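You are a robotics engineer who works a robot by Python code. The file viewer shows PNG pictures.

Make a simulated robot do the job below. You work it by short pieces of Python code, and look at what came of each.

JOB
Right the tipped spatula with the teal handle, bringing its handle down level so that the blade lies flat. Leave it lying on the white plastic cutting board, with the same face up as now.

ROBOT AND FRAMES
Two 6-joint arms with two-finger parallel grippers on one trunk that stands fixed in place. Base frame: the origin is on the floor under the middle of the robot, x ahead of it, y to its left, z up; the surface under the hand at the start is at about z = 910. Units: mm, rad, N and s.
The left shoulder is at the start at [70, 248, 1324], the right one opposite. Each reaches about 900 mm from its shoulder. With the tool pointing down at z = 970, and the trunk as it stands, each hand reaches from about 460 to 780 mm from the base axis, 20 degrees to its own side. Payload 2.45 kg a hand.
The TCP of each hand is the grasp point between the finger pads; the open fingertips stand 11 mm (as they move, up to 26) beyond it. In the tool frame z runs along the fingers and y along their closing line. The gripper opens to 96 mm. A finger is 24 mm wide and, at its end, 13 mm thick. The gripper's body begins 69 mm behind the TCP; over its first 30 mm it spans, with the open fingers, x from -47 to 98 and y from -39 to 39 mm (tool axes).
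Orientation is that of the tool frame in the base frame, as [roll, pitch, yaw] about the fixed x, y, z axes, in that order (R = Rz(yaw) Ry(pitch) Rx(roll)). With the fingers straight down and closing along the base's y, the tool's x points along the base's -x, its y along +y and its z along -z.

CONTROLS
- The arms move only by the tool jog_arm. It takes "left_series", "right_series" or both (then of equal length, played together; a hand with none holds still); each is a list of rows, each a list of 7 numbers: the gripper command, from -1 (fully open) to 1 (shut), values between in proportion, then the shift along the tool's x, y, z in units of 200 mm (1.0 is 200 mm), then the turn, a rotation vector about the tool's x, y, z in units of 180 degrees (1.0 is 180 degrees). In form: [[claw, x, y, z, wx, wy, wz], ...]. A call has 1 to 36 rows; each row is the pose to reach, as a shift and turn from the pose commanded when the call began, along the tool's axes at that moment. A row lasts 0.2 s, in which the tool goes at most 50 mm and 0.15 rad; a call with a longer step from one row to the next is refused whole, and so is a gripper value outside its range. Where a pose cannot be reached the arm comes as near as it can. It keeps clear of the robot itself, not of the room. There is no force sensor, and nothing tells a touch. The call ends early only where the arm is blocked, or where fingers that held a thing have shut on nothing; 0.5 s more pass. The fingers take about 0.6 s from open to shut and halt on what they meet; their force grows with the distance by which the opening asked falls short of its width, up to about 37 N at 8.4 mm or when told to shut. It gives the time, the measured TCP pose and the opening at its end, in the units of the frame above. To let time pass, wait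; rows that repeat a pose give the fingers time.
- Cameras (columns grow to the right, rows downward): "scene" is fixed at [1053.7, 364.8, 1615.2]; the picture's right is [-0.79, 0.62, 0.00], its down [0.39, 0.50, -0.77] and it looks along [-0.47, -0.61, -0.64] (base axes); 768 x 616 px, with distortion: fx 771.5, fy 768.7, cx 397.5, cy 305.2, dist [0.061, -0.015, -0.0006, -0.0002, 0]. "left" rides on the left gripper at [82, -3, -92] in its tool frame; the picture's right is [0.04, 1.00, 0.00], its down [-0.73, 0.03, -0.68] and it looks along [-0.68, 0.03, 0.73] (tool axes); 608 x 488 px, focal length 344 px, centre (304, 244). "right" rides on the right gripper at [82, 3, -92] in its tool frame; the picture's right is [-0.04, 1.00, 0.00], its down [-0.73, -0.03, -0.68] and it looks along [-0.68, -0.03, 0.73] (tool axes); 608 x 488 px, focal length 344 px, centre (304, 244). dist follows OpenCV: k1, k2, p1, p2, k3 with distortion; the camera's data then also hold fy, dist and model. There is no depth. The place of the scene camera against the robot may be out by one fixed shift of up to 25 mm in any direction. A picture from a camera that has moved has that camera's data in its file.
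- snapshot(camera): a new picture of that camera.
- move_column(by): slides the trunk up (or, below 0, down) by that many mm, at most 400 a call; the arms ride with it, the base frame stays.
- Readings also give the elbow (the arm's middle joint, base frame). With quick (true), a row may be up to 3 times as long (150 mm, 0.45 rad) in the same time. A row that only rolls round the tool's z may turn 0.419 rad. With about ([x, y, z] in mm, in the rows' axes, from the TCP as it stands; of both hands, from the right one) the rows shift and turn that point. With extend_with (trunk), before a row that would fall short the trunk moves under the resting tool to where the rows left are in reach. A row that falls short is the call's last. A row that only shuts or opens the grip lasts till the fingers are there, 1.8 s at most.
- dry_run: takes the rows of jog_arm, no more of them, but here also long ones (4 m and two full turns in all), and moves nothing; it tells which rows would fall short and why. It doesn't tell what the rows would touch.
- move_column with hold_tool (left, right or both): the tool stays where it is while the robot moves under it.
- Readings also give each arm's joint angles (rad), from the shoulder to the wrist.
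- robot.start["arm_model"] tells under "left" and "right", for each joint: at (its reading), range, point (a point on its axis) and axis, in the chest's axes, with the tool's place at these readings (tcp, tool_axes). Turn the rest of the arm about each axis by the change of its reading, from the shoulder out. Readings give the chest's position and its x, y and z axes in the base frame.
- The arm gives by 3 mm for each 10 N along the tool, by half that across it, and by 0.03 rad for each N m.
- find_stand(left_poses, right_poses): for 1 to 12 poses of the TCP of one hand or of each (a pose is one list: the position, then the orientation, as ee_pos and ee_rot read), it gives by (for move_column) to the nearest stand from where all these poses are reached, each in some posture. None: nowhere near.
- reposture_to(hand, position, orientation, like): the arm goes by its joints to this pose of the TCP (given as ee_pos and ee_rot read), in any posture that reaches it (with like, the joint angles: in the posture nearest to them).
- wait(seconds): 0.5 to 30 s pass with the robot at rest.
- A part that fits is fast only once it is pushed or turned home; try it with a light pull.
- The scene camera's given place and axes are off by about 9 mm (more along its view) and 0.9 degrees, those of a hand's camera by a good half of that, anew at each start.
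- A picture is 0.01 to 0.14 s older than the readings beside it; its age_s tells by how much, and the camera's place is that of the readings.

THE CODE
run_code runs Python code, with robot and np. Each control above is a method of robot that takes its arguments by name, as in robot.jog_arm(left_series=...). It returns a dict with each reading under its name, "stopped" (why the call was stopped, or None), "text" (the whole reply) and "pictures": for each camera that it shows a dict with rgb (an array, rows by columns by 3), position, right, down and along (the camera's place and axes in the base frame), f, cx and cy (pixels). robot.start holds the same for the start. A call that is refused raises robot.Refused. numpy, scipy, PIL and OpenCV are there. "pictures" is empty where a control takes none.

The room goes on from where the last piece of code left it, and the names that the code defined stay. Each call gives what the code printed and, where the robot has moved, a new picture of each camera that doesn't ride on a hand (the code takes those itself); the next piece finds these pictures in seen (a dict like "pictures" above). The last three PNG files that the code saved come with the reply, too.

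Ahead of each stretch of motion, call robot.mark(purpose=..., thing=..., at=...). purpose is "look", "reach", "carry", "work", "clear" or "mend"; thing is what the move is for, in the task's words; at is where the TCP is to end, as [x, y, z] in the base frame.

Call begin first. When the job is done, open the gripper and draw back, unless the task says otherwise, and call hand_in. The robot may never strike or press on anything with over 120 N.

Request:
begin()

```text
The code runs in /workdir/runs/start0.
time_s: 0.0
left_ee_pos: [679.8, 246.6, 1099.8]
left_ee_rot: [3.14, -0.001, -3.142]
left_opening: 96.2
left_joint angles: [2.079, 0.002, 0.0, 1.187, 0.0, -0.888, -0.002]
left_elbow: [413.9, 246.5, 1479.7]
right_ee_pos: [416.8, -494.6, 1180.0]
right_ee_rot: [3.141, 0.0, -3.139]
right_opening: 95.7
right_joint angles: [2.978, 1.117, 0.0, 2.009, -1.223, -1.23, 0.415]
right_elbow: [130.0, -585.4, 1482.6]
trunk travel left (down, up): [-809.0, 31.0]
chest position: [5.5, -2.4, 1324.4]
chest axes: [[1.0, 0.0004, -0.0037], [-0.0004, 1.0, 0.0015], [0.0037, -0.0015, 1.0]]
at 0 s; pictures: scene
```

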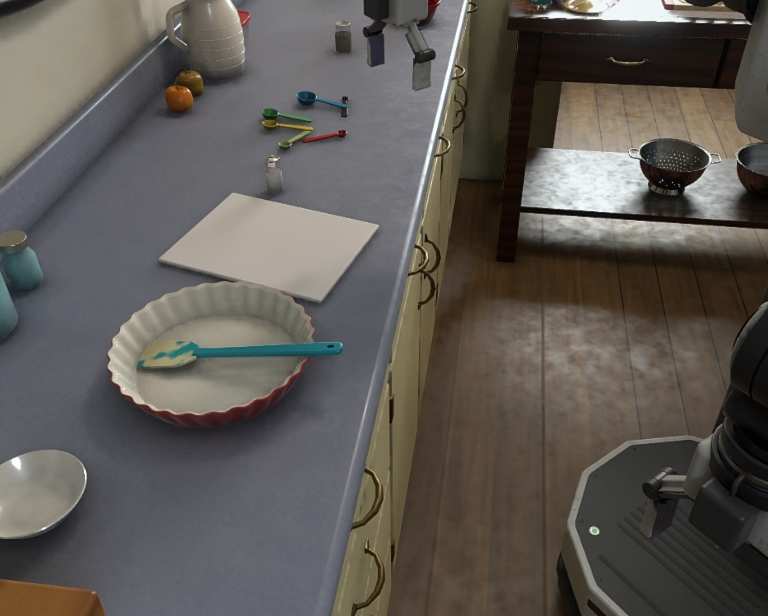

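```python
from PIL import Image
import cv2, json
print(robot.start.keys())
print({k:v for k,v in robot.start.items() if k not in ('pictures',)})
P={}
for c in ['scene','left','right']:
    r=robot.snapshot(camera=c)
    p=r['pictures'][c]; P[c]=p
    print(c,{k:v for k,v in p.items() if k!='rgb'})
Image.fromarray(P['left']['rgb']).save('left0.png')
Image.fromarray(P['right']['rgb']).save('right0.png')
Image.fromarray(P['scene']['rgb'][170:450,80:420]).resize((1360,1120),Image.LANCZOS).save('scene0.png')
```

```text
dict_keys(['stopped', 'text', 'time_s', 'left_ee_pos', 'left_ee_rot', 'left_opening', 'left_joint angles', 'left_elbow', 'right_ee_pos', 'right_ee_rot', 'right_opening', 'right_joint angles', 'right_elbow', 'trunk travel left (down, up)', 'chest position', 'chest axes', 'pictures', 'arm_model'])
{'stopped': None, 'text': 'time_s: 0.0\nleft_ee_pos: [679.8, 246.6, 1099.8]\nleft_ee_rot: [3.14, -0.001, -3.142]\nleft_opening: 96.2\nleft_joint angles: [2.079, 0.002, 0.0, 1.187, 0.0, -0.888, -0.002]\nleft_elbow: [413.9, 246.5, 1479.7]\nright_ee_pos: [416.8, -494.6, 1180.0]\nright_ee_rot: [3.141, 0.0, -3.139]\nright_opening: 95.7\nright_joint angles: [2.978, 1.117, 0.0, 2.009, -1.223, -1.23, 0.415]\nright_elbow: [130.0, -585.4, 1482.6]\ntrunk travel left (down, up): [-809.0, 31.0]\nchest position: [5.5, -2.4, 1324.4]\nchest axes: [[1.0, 0.0004, -0.0037], [-0.0004, 1.0, 0.0015], [0.0037, -0.0015, 1.0]]', 'time_s': 0.0, 'left_ee_pos': [679.8, 246.6, 1099.8], 'left_ee_rot': [3.14, -0.001, -3.142], 'left_opening': 96.2, 'left_joint angles': [2.079, 0.002, 0.0, 1.187, 0.0, -0.888, -0.002], 'left_elbow': [413.9, 246.5, 1479.7], 'right_ee_pos': [416.8, -494.6, 1180.0], 'right_ee_rot': [3.141, 0.0, -3.139], 'right_opening': 95.7, 'right_joint angles': [2.978, 1.117, 0.0, 2.009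, -1.223, -1.23, 0.415], 'right_elbow': [130.0, -585.4, 1482.6], 'trunk travel left (down, up)': [-809.0, 31.0], 'chest position': [5.5, -2.4, 1324.4], 'chest axes': [[1.0, 0.0004, -0.0037], [-0.0004, 1.0, 0.0015], [0.0037, -0.0015, 1.0]], 'arm_model': {'left': {'at': [2.07939, 0.00122, 0.0, 1.18717, 0.00035, -0.8882, -0.00175], 'range': [[-1.15192, 2.96706], [-0.40143, 2.56563], [0.0, 0.0], [0.03491, 2.51327], [-2.86234, 2.86234], [-2.00713, 2.00713], [-3.00197, 3.00197]], 'point': [[65.0, 177.9, 0.2], [65.0, 250.2, 0.1], [163.3, 250.4, 55.4], [407.8, 250.9, 157.4], [504.9, 250.9, 119.3], [670.1, 250.8, -12.9], [670.6, 250.7, -67.9]], 'axis': [[0.0, -1.0, 0.0015], [-0.4903, 0.0013, 0.8716], [0.0, 0.0, 0.0], [-0.001, 1.0, -0.0021], [-0.7809, 0.0005, 0.6247], [0.0013, -1.0, 0.0024], [-0.0078, 0.0024, 1.0]], 'slides': [False, False, False, False, False, False, False], 'tcp': [671.7, 250.3, -219.5], 'tool_axes': [[-1.0, 0.0004, -0.0078], [0.0004, 1.0, -0.0024], [0.0078, -0.0024, -1.0]]}, 'right': {'at': [2.97718, 1.11684, 0.0, 2.00835, -1.22417, -1.23046, 0.41574], 'range': [[-1.15192, 2.96706], [-0.40143, 2.56563], [0.0, 0.0], [0.03491, 2.51327], [-2.86234, 2.86234], [-2.00713, 2.00713], [-3.00197, 3.00197]], 'point': [[65.0, -174.0, 0.8], [65.0, -246.3, 0.9], [73.0, -347.5, 49.8], [122.0, -583.8, 159.1], [223.0, -571.1, 136.4], [405.9, -490.6, 66.8], [406.3, -490.8, 11.8]], 'axis': [[0.0, -1.0, 0.0015], [0.9871, -0.0002, -0.16], [0.0, 0.0, 0.0], [0.1438, 0.4398, 0.8865], [0.8644, 0.3803, -0.3289], [0.4043, -0.9146, 0.005], [0.0068, -0.0025, -1.0]], 'slides': [False, False, False, False, False, False, False], 'tcp': [407.3, -491.1, -139.8], 'tool_axes': [[-1.0, -0.0006, -0.0068], [-0.0005, 1.0, -0.0025], [0.0068, -0.0025, -1.0]]}}}
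scene {'position': array([1053.7,  364.8, 1615.2]), 'right': array([-0.788 ,  0.6156,  0.    ]), 'down': array([ 0.3919,  0.5017, -0.7712]), 'along': array([-0.4748, -0.6077, -0.6366]), 'f': 771.5, 'cx': 397.5, 'cy': 305.2, 'fy': 768.7, 'dist': array([ 0.061 , -0.015 , -0.0006, -0.0002,  0.    ]), 'model': 'radial', 'age_s': 0.059}
left {'position': array([ 598.1,  242.9, 1192.5]), 'right': array([-4.030e-02,  9.992e-01,  2.000e-04]), 'down': array([0.7328, 0.0294, 0.6798]), 'along': array([ 0.6792,  0.0276, -0.7334]), 'f': 343.8, 'cx': 304.0, 'cy': 244.0, 'age_s': 0.025}
right {'position': array([ 334. , -490.5, 1271.5]), 'right': array([0.0398, 0.9992, 0.0022]), 'down': array([ 0.7333, -0.0307,  0.6793]), 'along': array([ 0.6788, -0.0255, -0.7338]), 'f': 343.8, 'cx': 304.0, 'cy': 244.0, 'age_s': 0.028}
at 0 s; pictures: left0.png, right0.png, scene0.png
```

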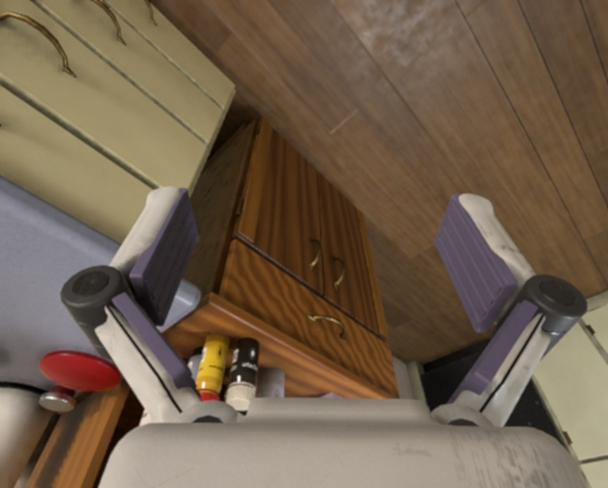

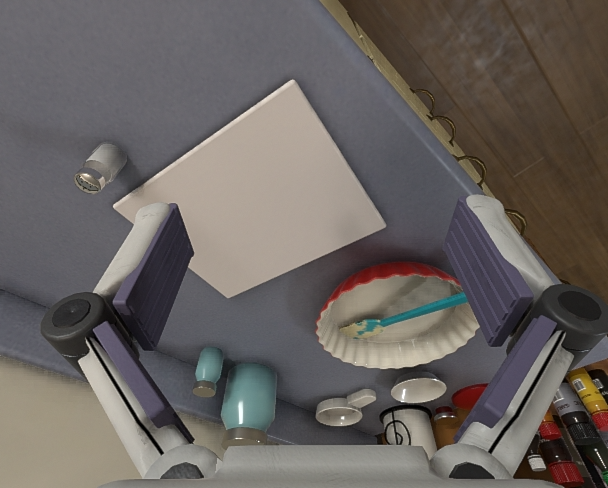

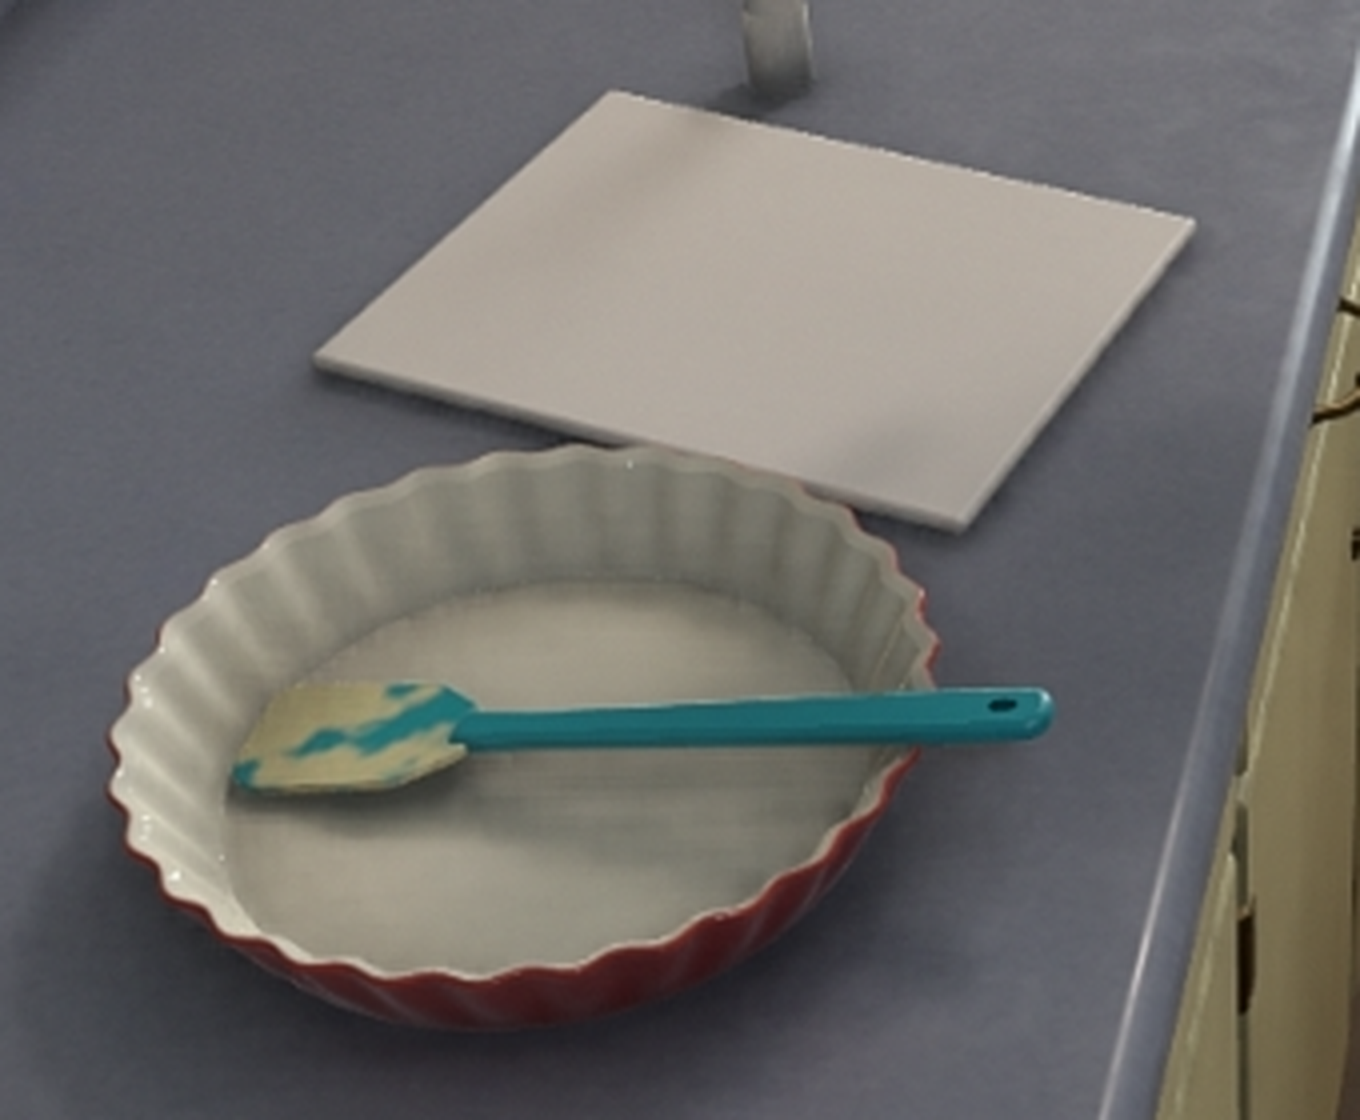

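```python
from scipy.spatial.transform import Rotation as Rot
from PIL import ImageDraw
def ray(p,u,v):
    f=p['f']; fy=p.get('fy',f)
    if 'dist' in p and p['dist'] is not None:
        K=np.array([[f,0,p['cx']],[0,fy,p['cy']],[0,0,1.]])
        x,y=cv2.undistortPoints(np.array([[[u,v]]],float),K,np.array(p['dist'],float))[0,0]
    else:
        x,y=(u-p['cx'])/f,(v-p['cy'])/fy
    d=np.array(p['right'])*x+np.array(p['down'])*y+np.array(p['along'])
    return np.array(p['position'],float),d/np.linalg.norm(d)
def onz(p,u,v,z):
    o,d=ray(p,u,v); return o+d*(z-o[2])/d[2]
def proj(p,X):
    X=np.atleast_2d(np.array(X,float))-np.array(p['position'])
    c=np.stack([X@np.array(p['right']),X@np.array(p['down']),X@np.array(p['along'])],1)
    f=p['f']; fy=p.get('fy',f)
    K=np.array([[f,0,p['cx']],[0,fy,p['cy']],[0,0,1.]])
    D=np.array(p.get('dist',np.zeros(5)),float)
    return cv2.projectPoints(c,np.zeros(3),np.zeros(3),K,D)[0][:,0]
def tri(*obs):
    A=np.zeros((3,3));b=np.zeros(3);R=[]
    for p,u,v in obs:
        o,d=ray(p,u,v);M=np.eye(3)-np.outer(d,d);A+=M;b+=M@o;R.append((o,M))
    X=np.linalg.solve(A,b)
    return X,[round(float(np.linalg.norm(M@(X-o))),1) for o,M in R]
def crop(p,x0,y0,x1,y1,s,name,pts=None,step=10):
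    im=Image.fromarray(p['rgb'][y0:y1,x0:x1]).resize(((x1-x0)*s,(y1-y0)*s),Image.BICUBIC)
    d=ImageDraw.Draw(im)
    for x in range((x0//step+1)*step,x1,step):
        X=(x-x0+.5)*s; d.line([X,0,X,8],fill=(255,255,0)); 
        if x%(2*step)==0: d.text((X-8,9),str(x),fill=(255,255,0))
    for y in range((y0//step+1)*step,y1,step):
        Y=(y-y0+.5)*s; d.line([0,Y,8,Y],fill=(255,255,0)); 
        if y%(2*step)==0: d.text((10,Y-5),str(y),fill=(255,255,0))
    if pts is not None:
        for u,v in pts:
            X=(u-x0+.5)*s;Y=(v-y0+.5)*s
            d.ellipse([X-3,Y-3,X+3,Y+3],outline=(255,0,255))
    im.save(name)
np.set_printoptions(precision=3,suppress=True)
crop(P['right'],300,240,500,390,6,'a.png')
crop(P['right'],100,60,400,310,4,'b.png')
crop(P['scene'],120,310,360,400,6,'c.png')
S=P['scene'];Rr=P['right']
for n,s,r in [('near-left(robot side)',(321,299),(386,226)),('far robot side',(378,225),(293,80)),('far wall',(233,193),(113,206)),('near wall',(159,259),(228,297))]:
    print(n,tri((S,*s),(Rr,*r)),onz(S,*s,918),onz(Rr,*r,918))
print('neck',tri((S,196,352),(Rr,382,323)))
```

```text
near-left(robot side) (array([ 618.856, -386.421,  922.351]), [11.2, 11.2]) [ 611.447 -379.242  918.   ] [ 632.813 -391.91   918.   ]
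far robot side (array([ 435.47 , -496.648,  915.431]), [11.7, 11.7]) [ 432.285 -481.977  918.   ] [ 443.51 -504.81  918.  ]
far wall (array([ 571.421, -725.638,  923.094]), [11.8, 11.8]) [ 569.292 -713.549  918.   ] [ 585.187 -742.377  918.   ]
near wall (array([ 754.353, -620.205,  923.318]), [10.3, 10.3]) [ 751.404 -611.274  918.   ] [ 773.679 -631.5    918.   ]
neck (array([ 813.536, -374.686,  940.29 ]), [9.0, 9.0])
at 0 s; pictures: a.png, b.png, c.png
```

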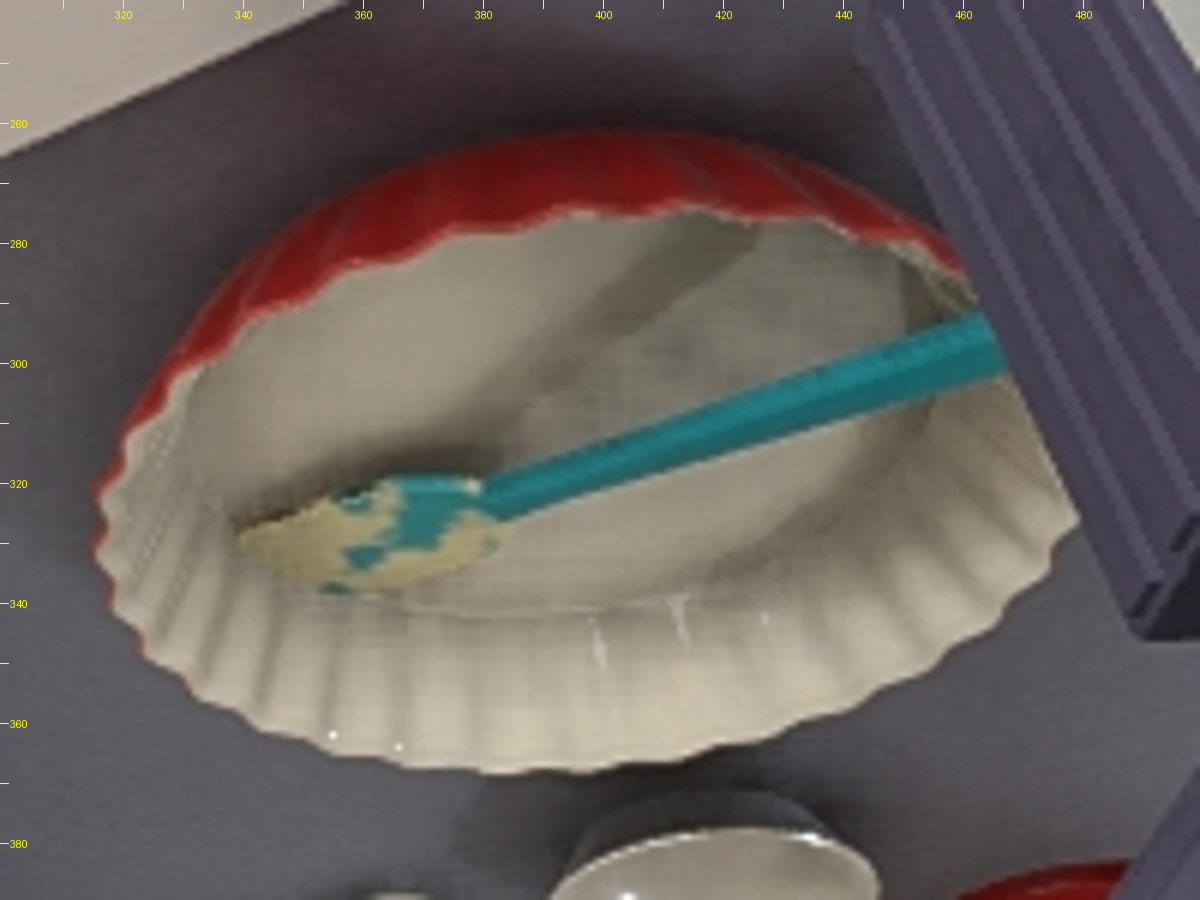

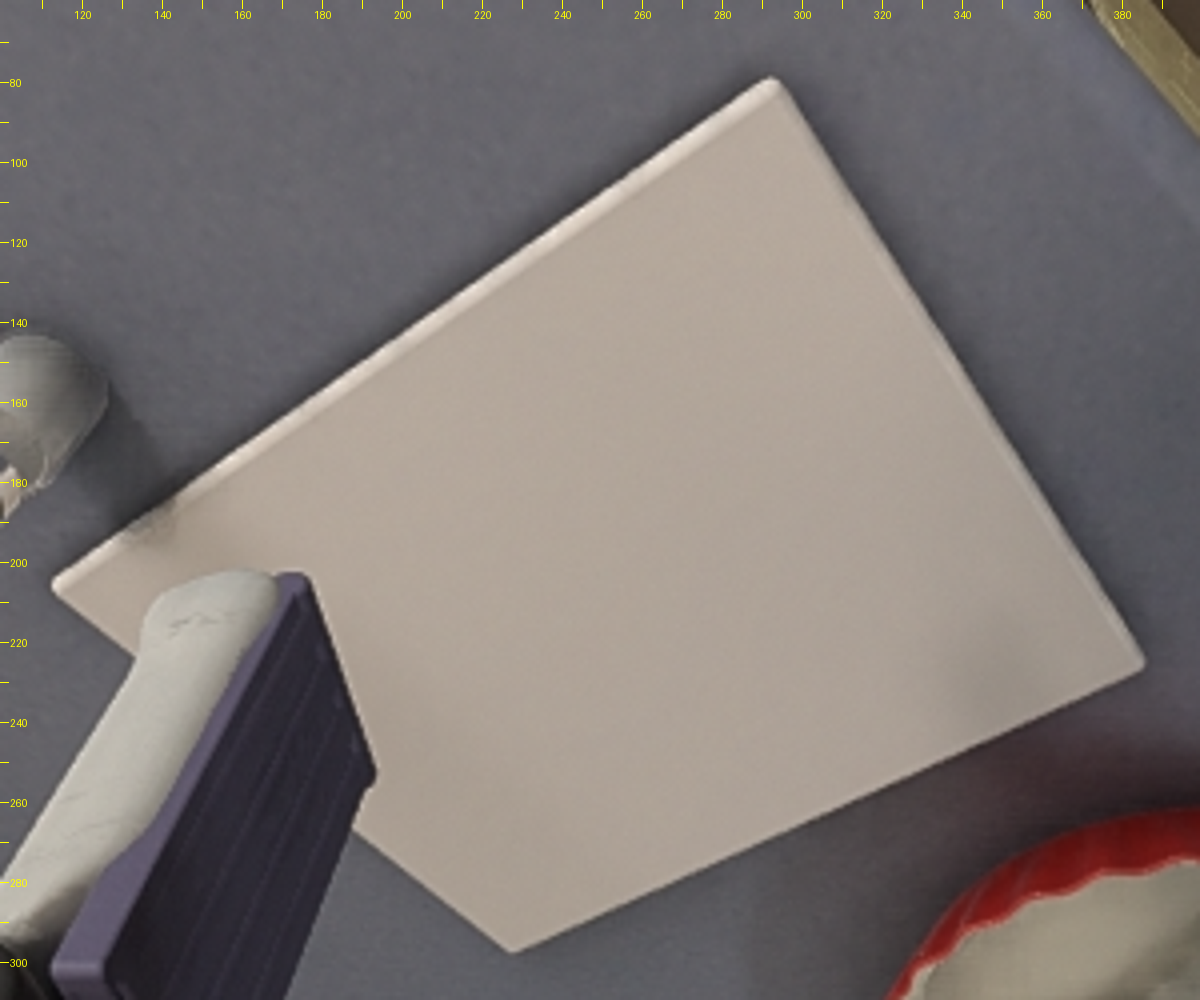

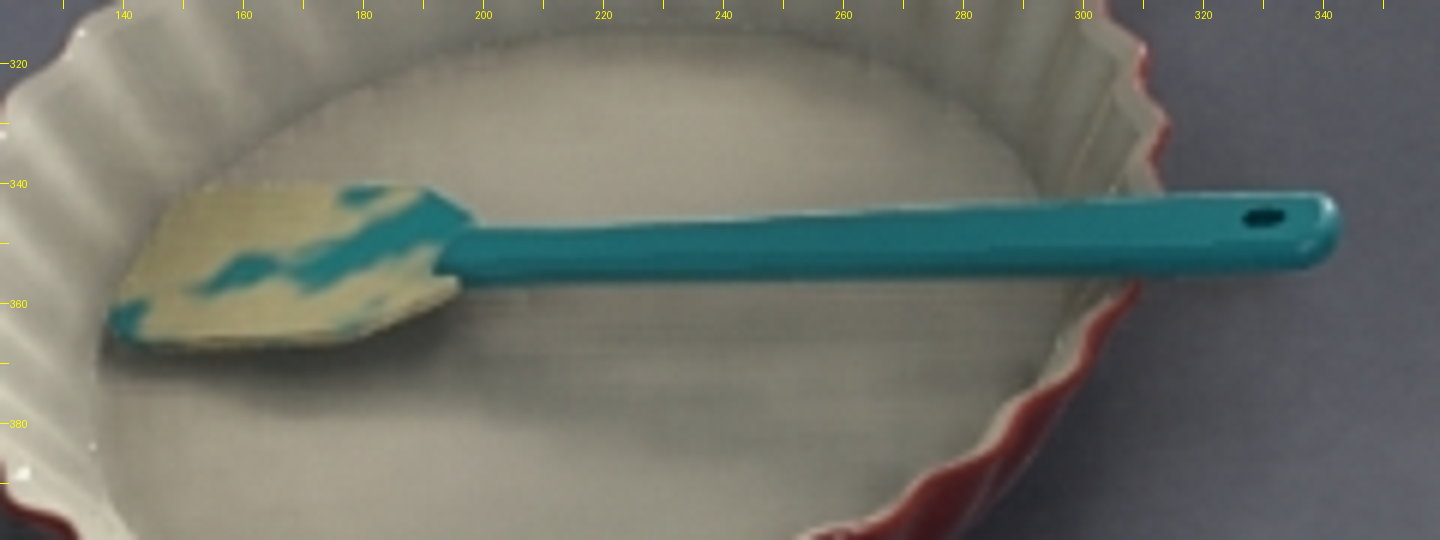

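```python
from scipy.optimize import least_squares
pairs=[((321,299),(385.5,225.5)),((378.3,225),(293,82)),((233,192.5),(113,207)),((158.5,258.5),(227.5,297)),((195,351.5),(382,323)),((140,363),(355,337.5)),((162,354.5),(360,332)),((180,341.5),(358,322.5))]
def adj(p,t,w):
    q=dict(p);R=Rot.from_rotvec(w).as_matrix()
    q['position']=np.array(p['position'])+t
    for k in ('right','down','along'): q[k]=R@np.array(p[k])
    return q
X0=np.array([tri((S,*a),(Rr,*b))[0] for a,b in pairs])
def res(x):
    s=adj(S,x[:3],x[3:6]);r=adj(Rr,x[6:9],x[9:12]);X=x[12:].reshape(-1,3)
    e=[(proj(s,X)-np.array([a for a,b in pairs])).ravel(),(proj(r,X)-np.array([b for a,b in pairs])).ravel(),x[:3]/14,x[3:6]/0.009,x[6:9]/3,x[9:12]/0.005,(X[:4,2]-X[:4,2].mean())/.3,[(X[:4,2].mean()-917)/4]]
    return np.concatenate(e)
sol=least_squares(res,np.r_[np.zeros(12),X0.ravel()])
x=sol.x;print(x[:12],sol.cost);print(x[12:].reshape(-1,3))
S2=adj(S,x[:3],x[3:6]);R2=adj(Rr,x[6:9],x[9:12])
# handle line from two planes
def plane(p,a,b):
    o,d1=ray(p,*a);_,d2=ray(p,*b);n=np.cross(d1,d2);n/=np.linalg.norm(n);return n,n@o
n2,c2=plane(R2,(384,322.5),(464,296.5))
for uv in [(200,352),(250,351),(280,350),(311,348.5),(342,347.5),(142,353.5)]:
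    o,d=ray(S2,*uv);print(uv,o+d*(c2-n2@o)/(n2@d))
print(onz(S2,272,192,910),onz(R2,112,156,910))
```

```text
[13.879  0.612 -0.523 -0.009  0.004  0.01  -0.637 -0.028 -1.357 -0.
  0.001 -0.002] 4.134904767100216
[[ 627.283 -394.497  919.515]
 [ 443.484 -504.793  919.419]
 [ 583.229 -741.142  919.437]
 [ 768.864 -631.97   919.448]
 [ 826.387 -380.767  938.578]
 [ 887.54  -419.596  925.326]
 [ 860.216 -412.345  930.643]
 [ 831.106 -418.92   932.097]]
(200, 352) [ 822.121 -376.593  939.089]
(250, 351) [ 775.412 -327.053  950.563]
(280, 350) [ 747.735 -298.349  957.579]
(311, 348.5) [ 719.306 -269.607  965.034]
(342, 347.5) [ 691.671 -240.909  972.026]
(142, 353.5) [ 878.059 -435.389  925.169]
[ 521.749 -714.842  910.   ] [ 518.397 -718.906  910.   ]
at 0 s; pictures: none, as the robot has not moved
```

```python
def toolR(head,lean):
    # head: heading (deg) of tool x; lean>0: body leans toward +x (handle end)
    h=np.array([np.cos(np.radians(head)),np.sin(np.radians(head)),0]);up=np.array([0,0,1.])
    l=np.radians(lean)
    z=-up*np.cos(l)-h*np.sin(l); x=h*np.cos(l)-up*np.sin(l)
    return np.stack([x,np.cross(z,x),z],1)
def pose(p,R): return list(map(float,p))+list(map(float,Rot.from_matrix(R).as_euler('xyz')))
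E=np.array([691.7,-240.9,972.]);T=np.array([878,-435.4,925.2]);u=(T-E)/np.linalg.norm(T-E)
st=robot.start
def cur(r): return np.array(r['right_ee_pos']),Rot.from_euler('xyz',r['right_ee_rot']).as_matrix()
def row(p0,R0,p,R,g):
    return [float(g)]+list(map(float,R0.T@(np.array(p)-p0)/200))+list(map(float,Rot.from_matrix(R0.T@R).as_rotvec()/np.pi))
p0,R0=cur(st)
for s in (70,90,110,130,150):
    for lean in (-10,-5,0,5,10):
        R=toolR(134,lean);p=E+u*s-R[:,2]*20
        try:
            r=robot.find_stand(right_poses=[pose(p,R),pose(p+[0,0,70],R)])
            print(s,lean,p,r['text'][:200].replace('\n',' | '))
        except Exception as e: print(s,lean,e)
R=toolR(134,0);p=E+u*90-R[:,2]*20
print(robot.dry_run(right_series=[row(p0,R0,p+[0,0,80],R,0),row(p0,R0,p,R,0)])['text'])
```

```text
70 -10 [ 741.818 -293.204  979.712] by: None
70 -5 [ 740.616 -291.959  979.94 ] by: None
70 0 [ 739.406 -290.705  980.016] by: None
70 5 [ 738.195 -289.451  979.94 ] by: None
70 10 [ 736.993 -288.207  979.712] by: -100.0
90 -10 [ 755.448 -307.434  976.288] by: None
90 -5 [ 754.247 -306.189  976.516] by: None
90 0 [ 753.036 -304.935  976.592] by: None
90 5 [ 751.825 -303.681  976.516] by: None
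90 10 [ 750.623 -302.437  976.288] by: None
110 -10 [ 769.078 -321.664  972.864] by: None
110 -5 [ 767.877 -320.419  973.092] by: None
110 0 [ 766.666 -319.165  973.168] by: None
110 5 [ 765.455 -317.912  973.092] by: None
110 10 [ 764.253 -316.667  972.864] by: None
130 -10 [ 782.709 -335.894  969.44 ] by: None
130 -5 [ 781.507 -334.649  969.668] by: None
130 0 [ 780.296 -333.396  969.744] by: None
130 5 [ 779.085 -332.142  969.668] by: None
130 10 [ 777.883 -330.897  969.44 ] by: None
150 -10 [ 796.339 -350.124  966.016] by: None
150 -5 [ 795.137 -348.88   966.244] by: None
150 0 [ 793.926 -347.626  966.32 ] by: None
150 5 [ 792.715 -346.372  966.244] by: None
150 10 [ 791.514 -345.127  966.016] by: None
right hand would fall short: row 2 (row 2: the arm is stretched; short by 30.0 mm and 0.0 rad; the last pose is in reach with the trunk moved by -50.0 mm; with extend_with the robot looks for a place from which the rows are in reach)
at 0 s; pictures: scene
```

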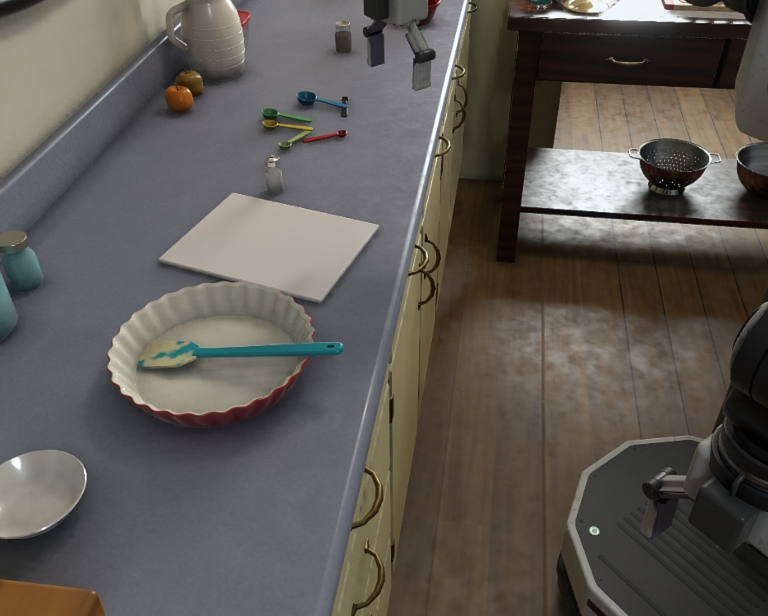

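```python
from scipy.spatial.transform import Slerp
def ease(t): return t*t*(3-2*t)
def bez(C,t):
    C=[np.array(c,float) for c in C]
    while len(C)>1: C=[a*(1-t)+b*t for a,b in zip(C[:-1],C[1:])]
    return C[0]
def path(p0,R0,ctrl,R1,g0,g1,n,rw=(0,1)):
    C=[p0]+list(ctrl);ts=np.linspace(0,1,400);pts=np.array([bez(C,t) for t in ts])
    L=np.r_[0,np.cumsum(np.linalg.norm(np.diff(pts,axis=0),axis=1))]
    sl=Slerp([0,1],Rot.from_matrix([R0,R1]));rows=[];out=[]
    for i in range(1,n+1):
        s=ease(i/n);p=bez(C,np.interp(s*L[-1],L,ts))
        a=np.clip((s-rw[0])/(rw[1]-rw[0]),0,1)
        R=sl(a).as_matrix();rows.append(row(p0,R0,p,R,g0+(g1-g0)*s));out.append((p,R))
    return rows,out
Rg=toolR(134,5);pg=E+u*75-Rg[:,2]*20;pre=pg-Rg[:,2]*70
rows,out=path(p0,R0,[(p0+pre)/2+[40,25,40],pre],Rg,-1,0.05,15)
print(pg,pre)
Rp=toolR(156,15)
print(robot.dry_run(right_series=rows+[row(p0,R0,pg,Rg,0),row(p0,R0,pg+[5,-5,-8],Rg,0),row(p0,R0,pg+[0,0,80],Rg,0),row(p0,R0,[550,-543,1020],Rp,0),row(p0,R0,[550,-543,942],Rp,0)])['text'])
```

```text
[ 741.602 -293.009  979.084] [ 737.364 -288.62  1048.818]
every row is in reach
at 0 s; pictures: scene
```

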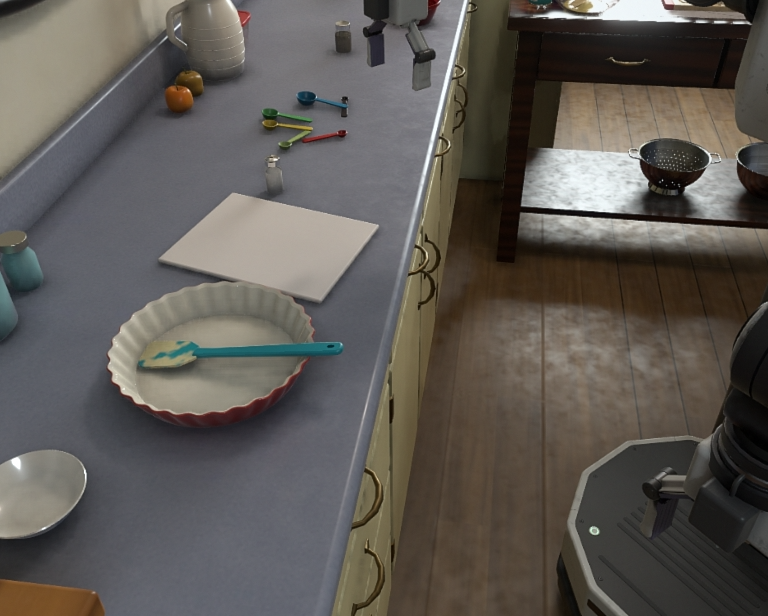

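```python
robot.mark(purpose="reach",thing="spatula with the teal handle",at=[float(v) for v in pre])
r1=robot.jog_arm(right_series=rows)
print(r1['text'],r1['pictures'].keys())
H1=robot.snapshot(camera='right')['pictures']['right'];S1=robot.snapshot(camera='scene')['pictures']['scene']
crop(H1,0,0,608,488,2,'a.png',proj(H1,[E,T,E+u*75]),step=20)
crop(S1,120,120,420,420,4,'b.png',proj(S2,[r1['right_ee_pos']]))
```

```text
time_s: 4.3
left_ee_pos: [680.3, 247.7, 1099.7]
left_ee_rot: [3.14, -0.003, -3.142]
left_opening: 96.2
left_joint angles: [2.086, 0.0, 0.0, 1.197, 0.0, -0.883, 0.0]
left_elbow: [412.8, 248.4, 1479.6]
right_ee_pos: [733.6, -289.3, 1050.1]
right_ee_rot: [-3.141, 0.086, 2.336]
right_opening: 44.7
right_joint angles: [1.864, 0.047, 0.0, 0.871, -0.091, -0.929, 0.813]
right_elbow: [436.3, -269.1, 1405.4]
right joints allow a turn about the tool's z of: [2.094, -3.84]
trunk travel left (down, up): [-809.0, 31.0]
chest position: [7.1, 0.1, 1324.1]
chest axes: [[1.0, 0.0, -0.0052], [0.0, 1.0, 0.0001], [0.0052, -0.0001, 1.0]] dict_keys([])
at 4 s; pictures: scene, a.png, b.png
```

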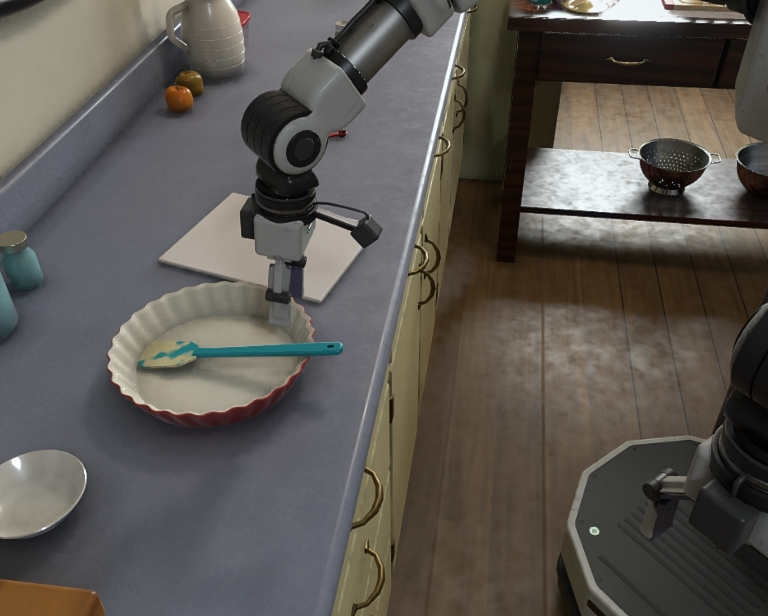

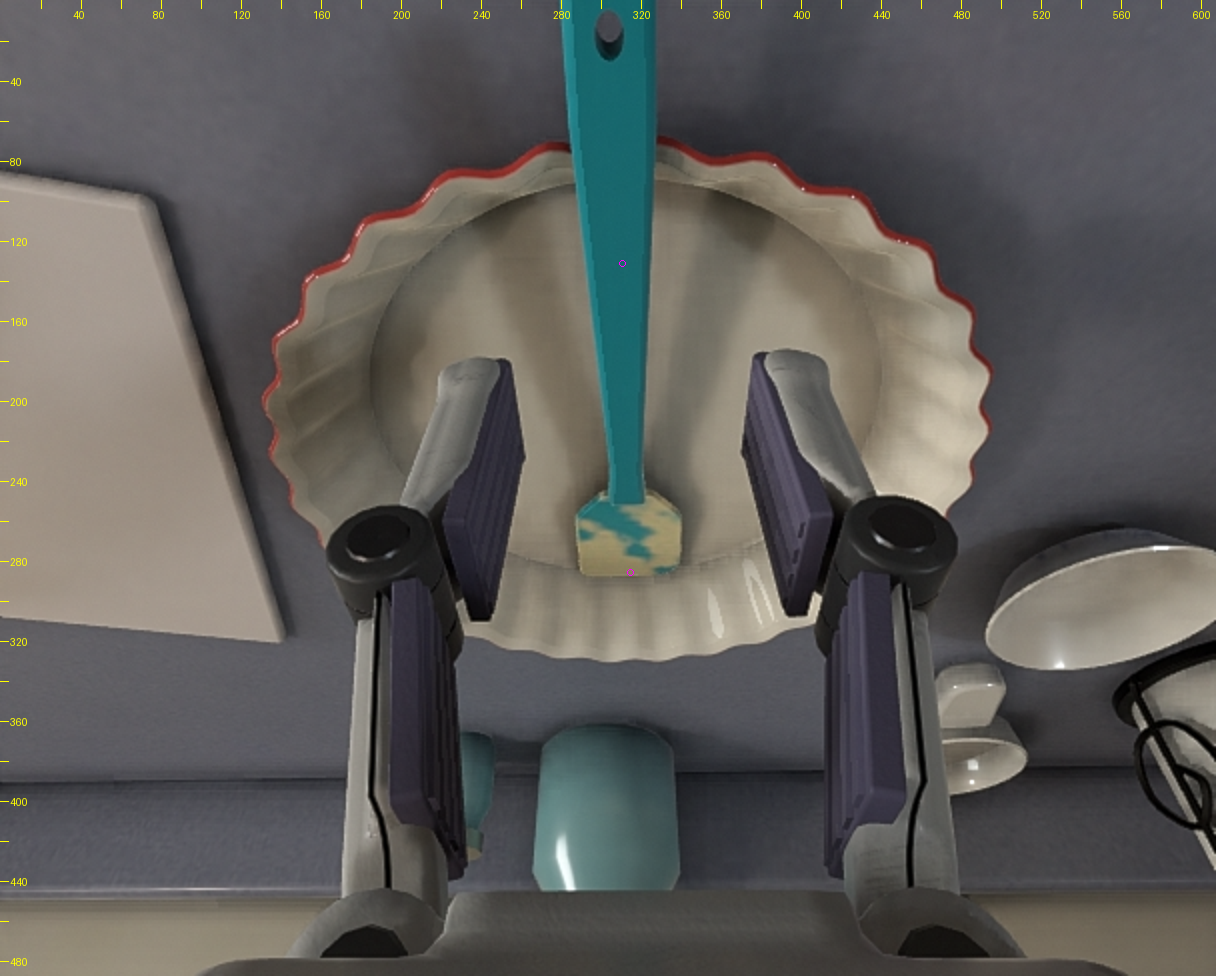

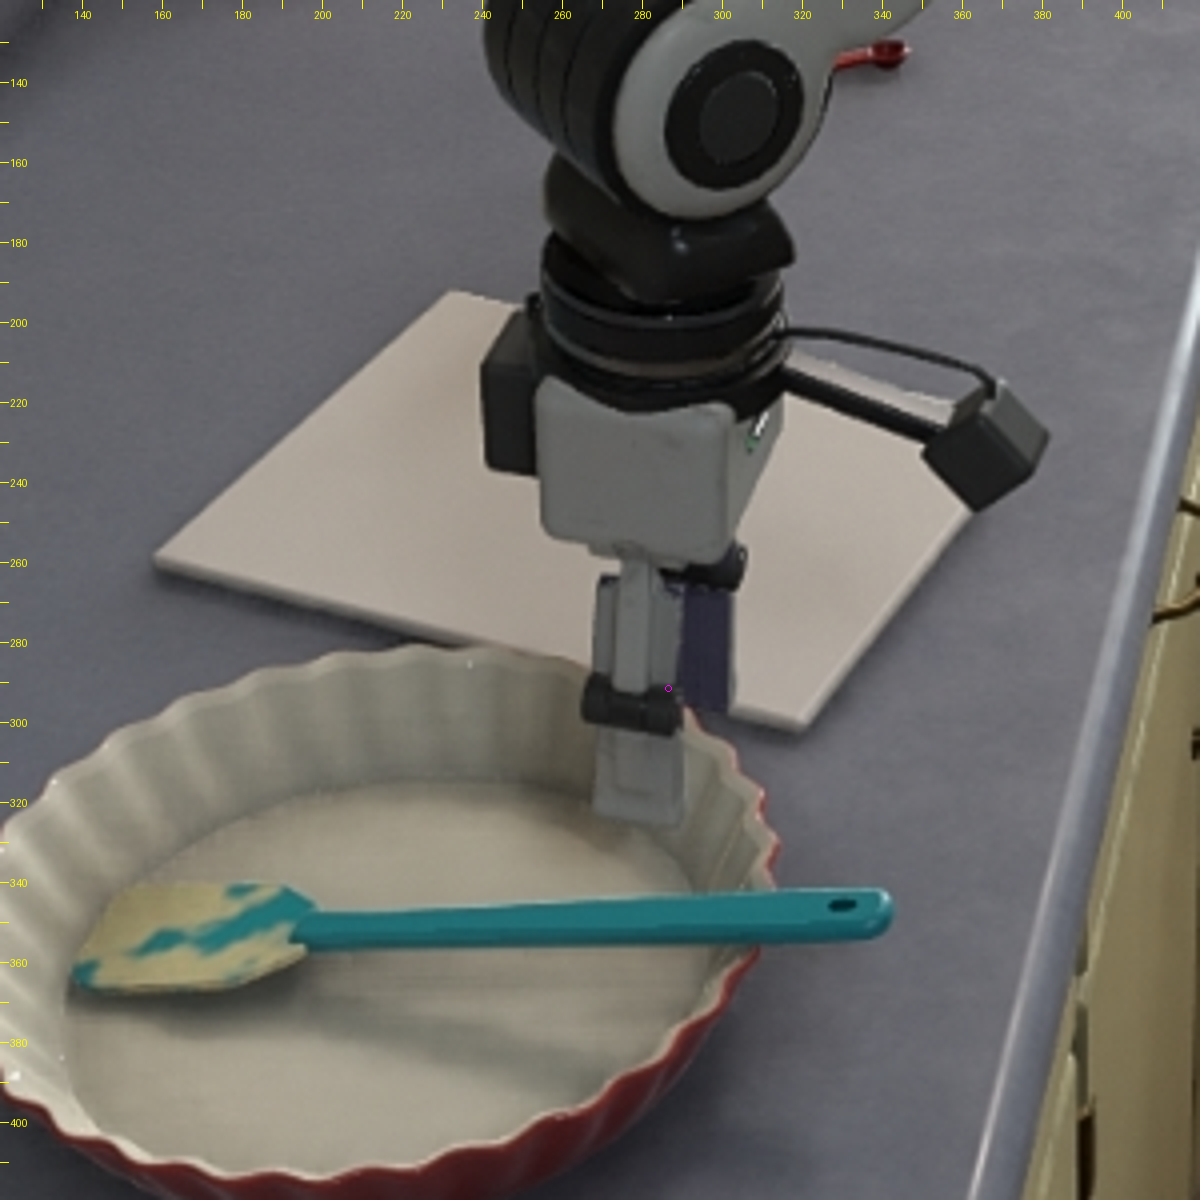

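```python
crop(H1,230,160,400,300,8,'a.png',step=5)
crop(S1,250,270,360,370,12,'b.png',step=5)
crop(H1,250,0,360,110,10,'c.png',step=5)
print({k:v for k,v in H1.items() if k!='rgb'})
```

```text
{'position': array([ 673.6, -222.5, 1134.5]), 'right': array([0.749, 0.663, 0.002]), 'down': array([ 0.445, -0.505,  0.74 ]), 'along': array([ 0.492, -0.553, -0.673]), 'f': 343.8, 'cx': 304.0, 'cy': 244.0, 'age_s': 0.036}
at 4 s; pictures: a.png, b.png, c.png
```

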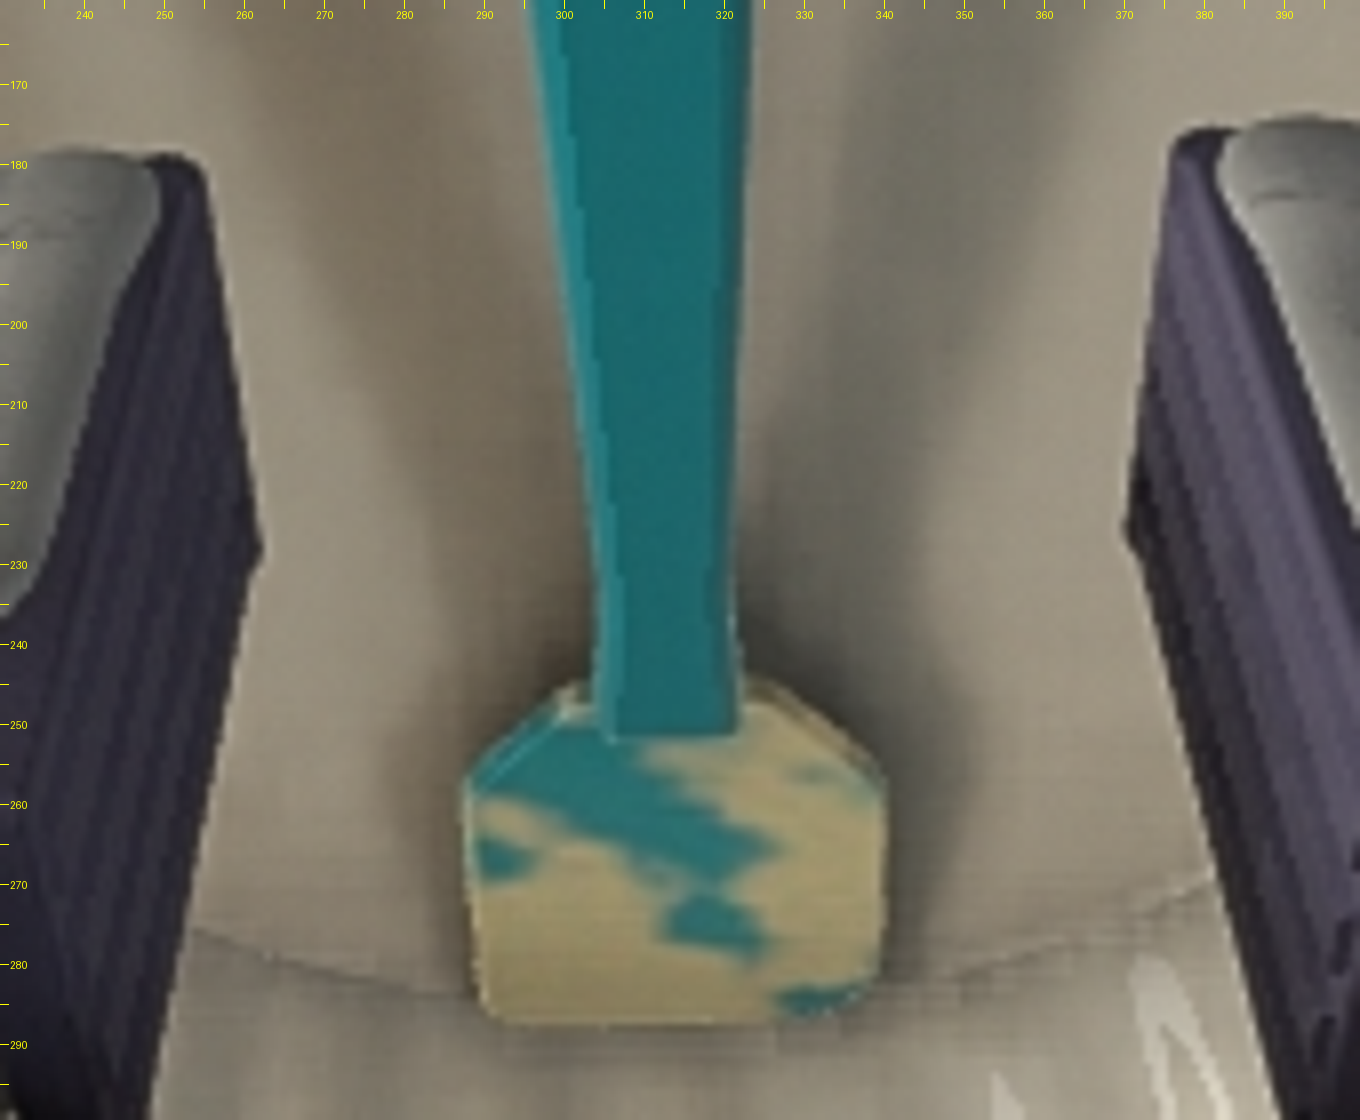

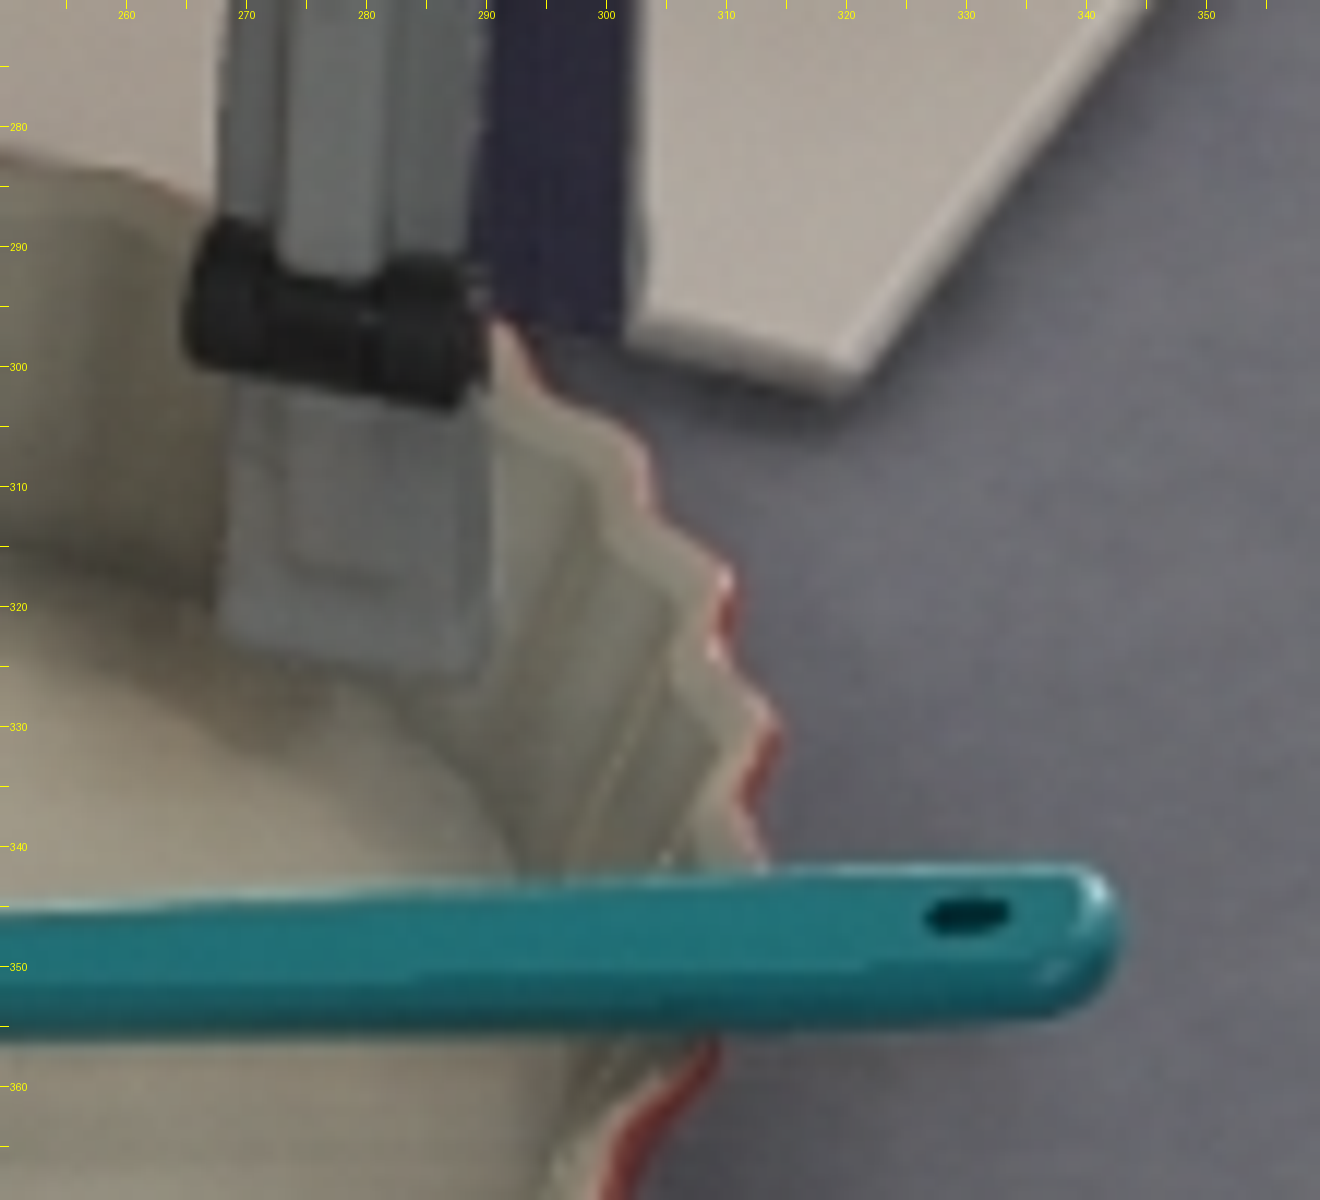

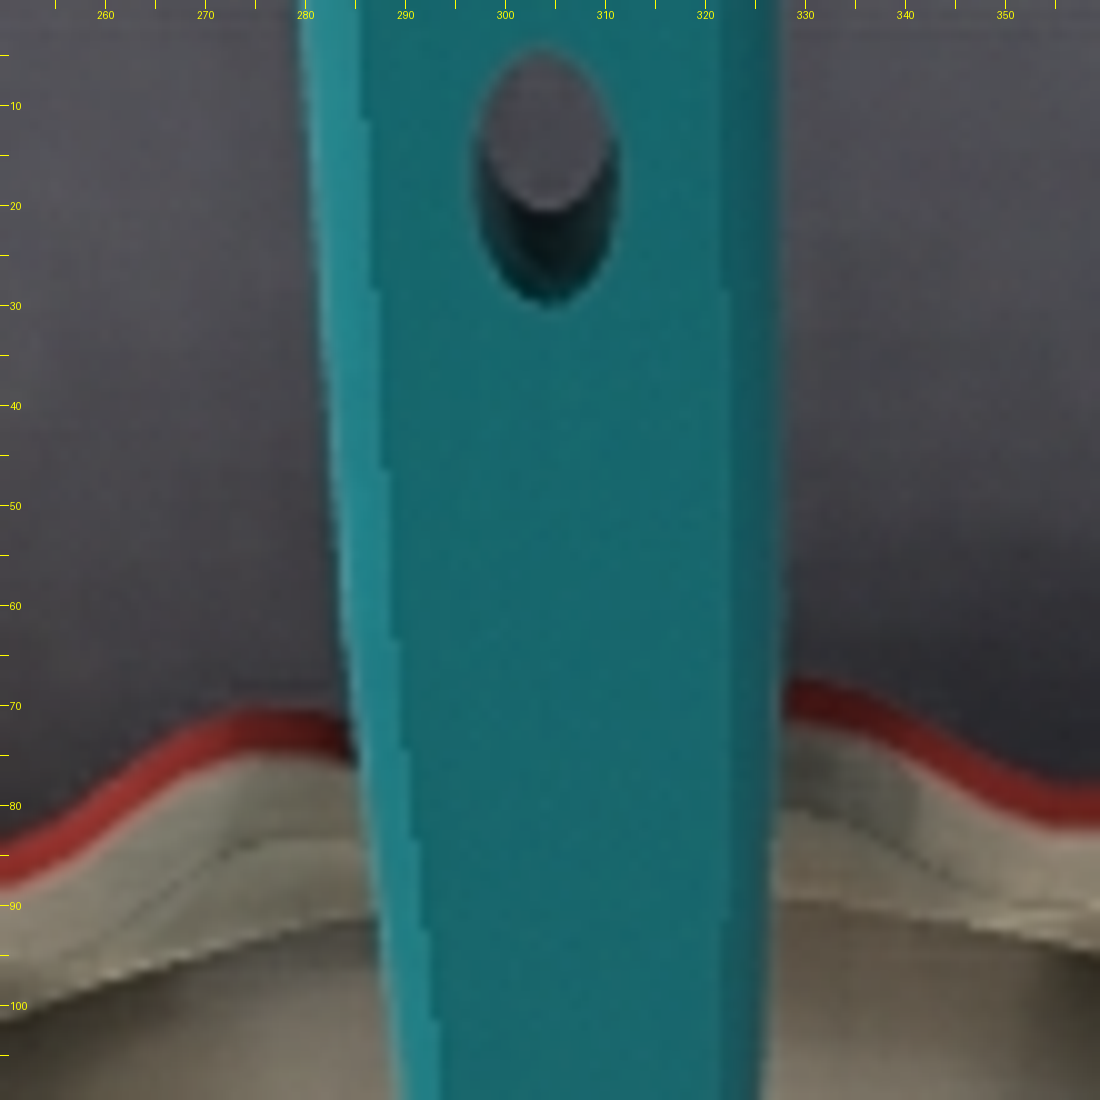

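```python
def tiles(lst,name,h=14,s=14):
    ims=[]
    for p,uu,vv in lst:
        x0=int(uu)-h;y0=int(vv)-h
        crop(p,x0,y0,x0+2*h,y0+2*h,s,'/tmp/t.jpg',[(uu,vv)],step=5);ims.append(Image.open('/tmp/t.jpg').copy())
    n=4;W=2*h*s;im=Image.new('RGB',(W*n,W*((len(ims)+n-1)//n)))
    for i,t in enumerate(ims): im.paste(t,(W*(i%n),W*(i//n)))
    im.save(name)
tiles([(S,*a) for a,b in pairs[:4]]+[(Rr,*b) for a,b in pairs[:4]]+[(H1,75,100),(H1,141,320),(Rr,176,203),(Rr,193,253)],'a.png')
crop(S1,130,330,210,380,16,'b.png',step=5)
crop(Rr,330,305,400,350,16,'c.png',step=5)
```

```text
at 4 s; pictures: a.png, b.png, c.png
```

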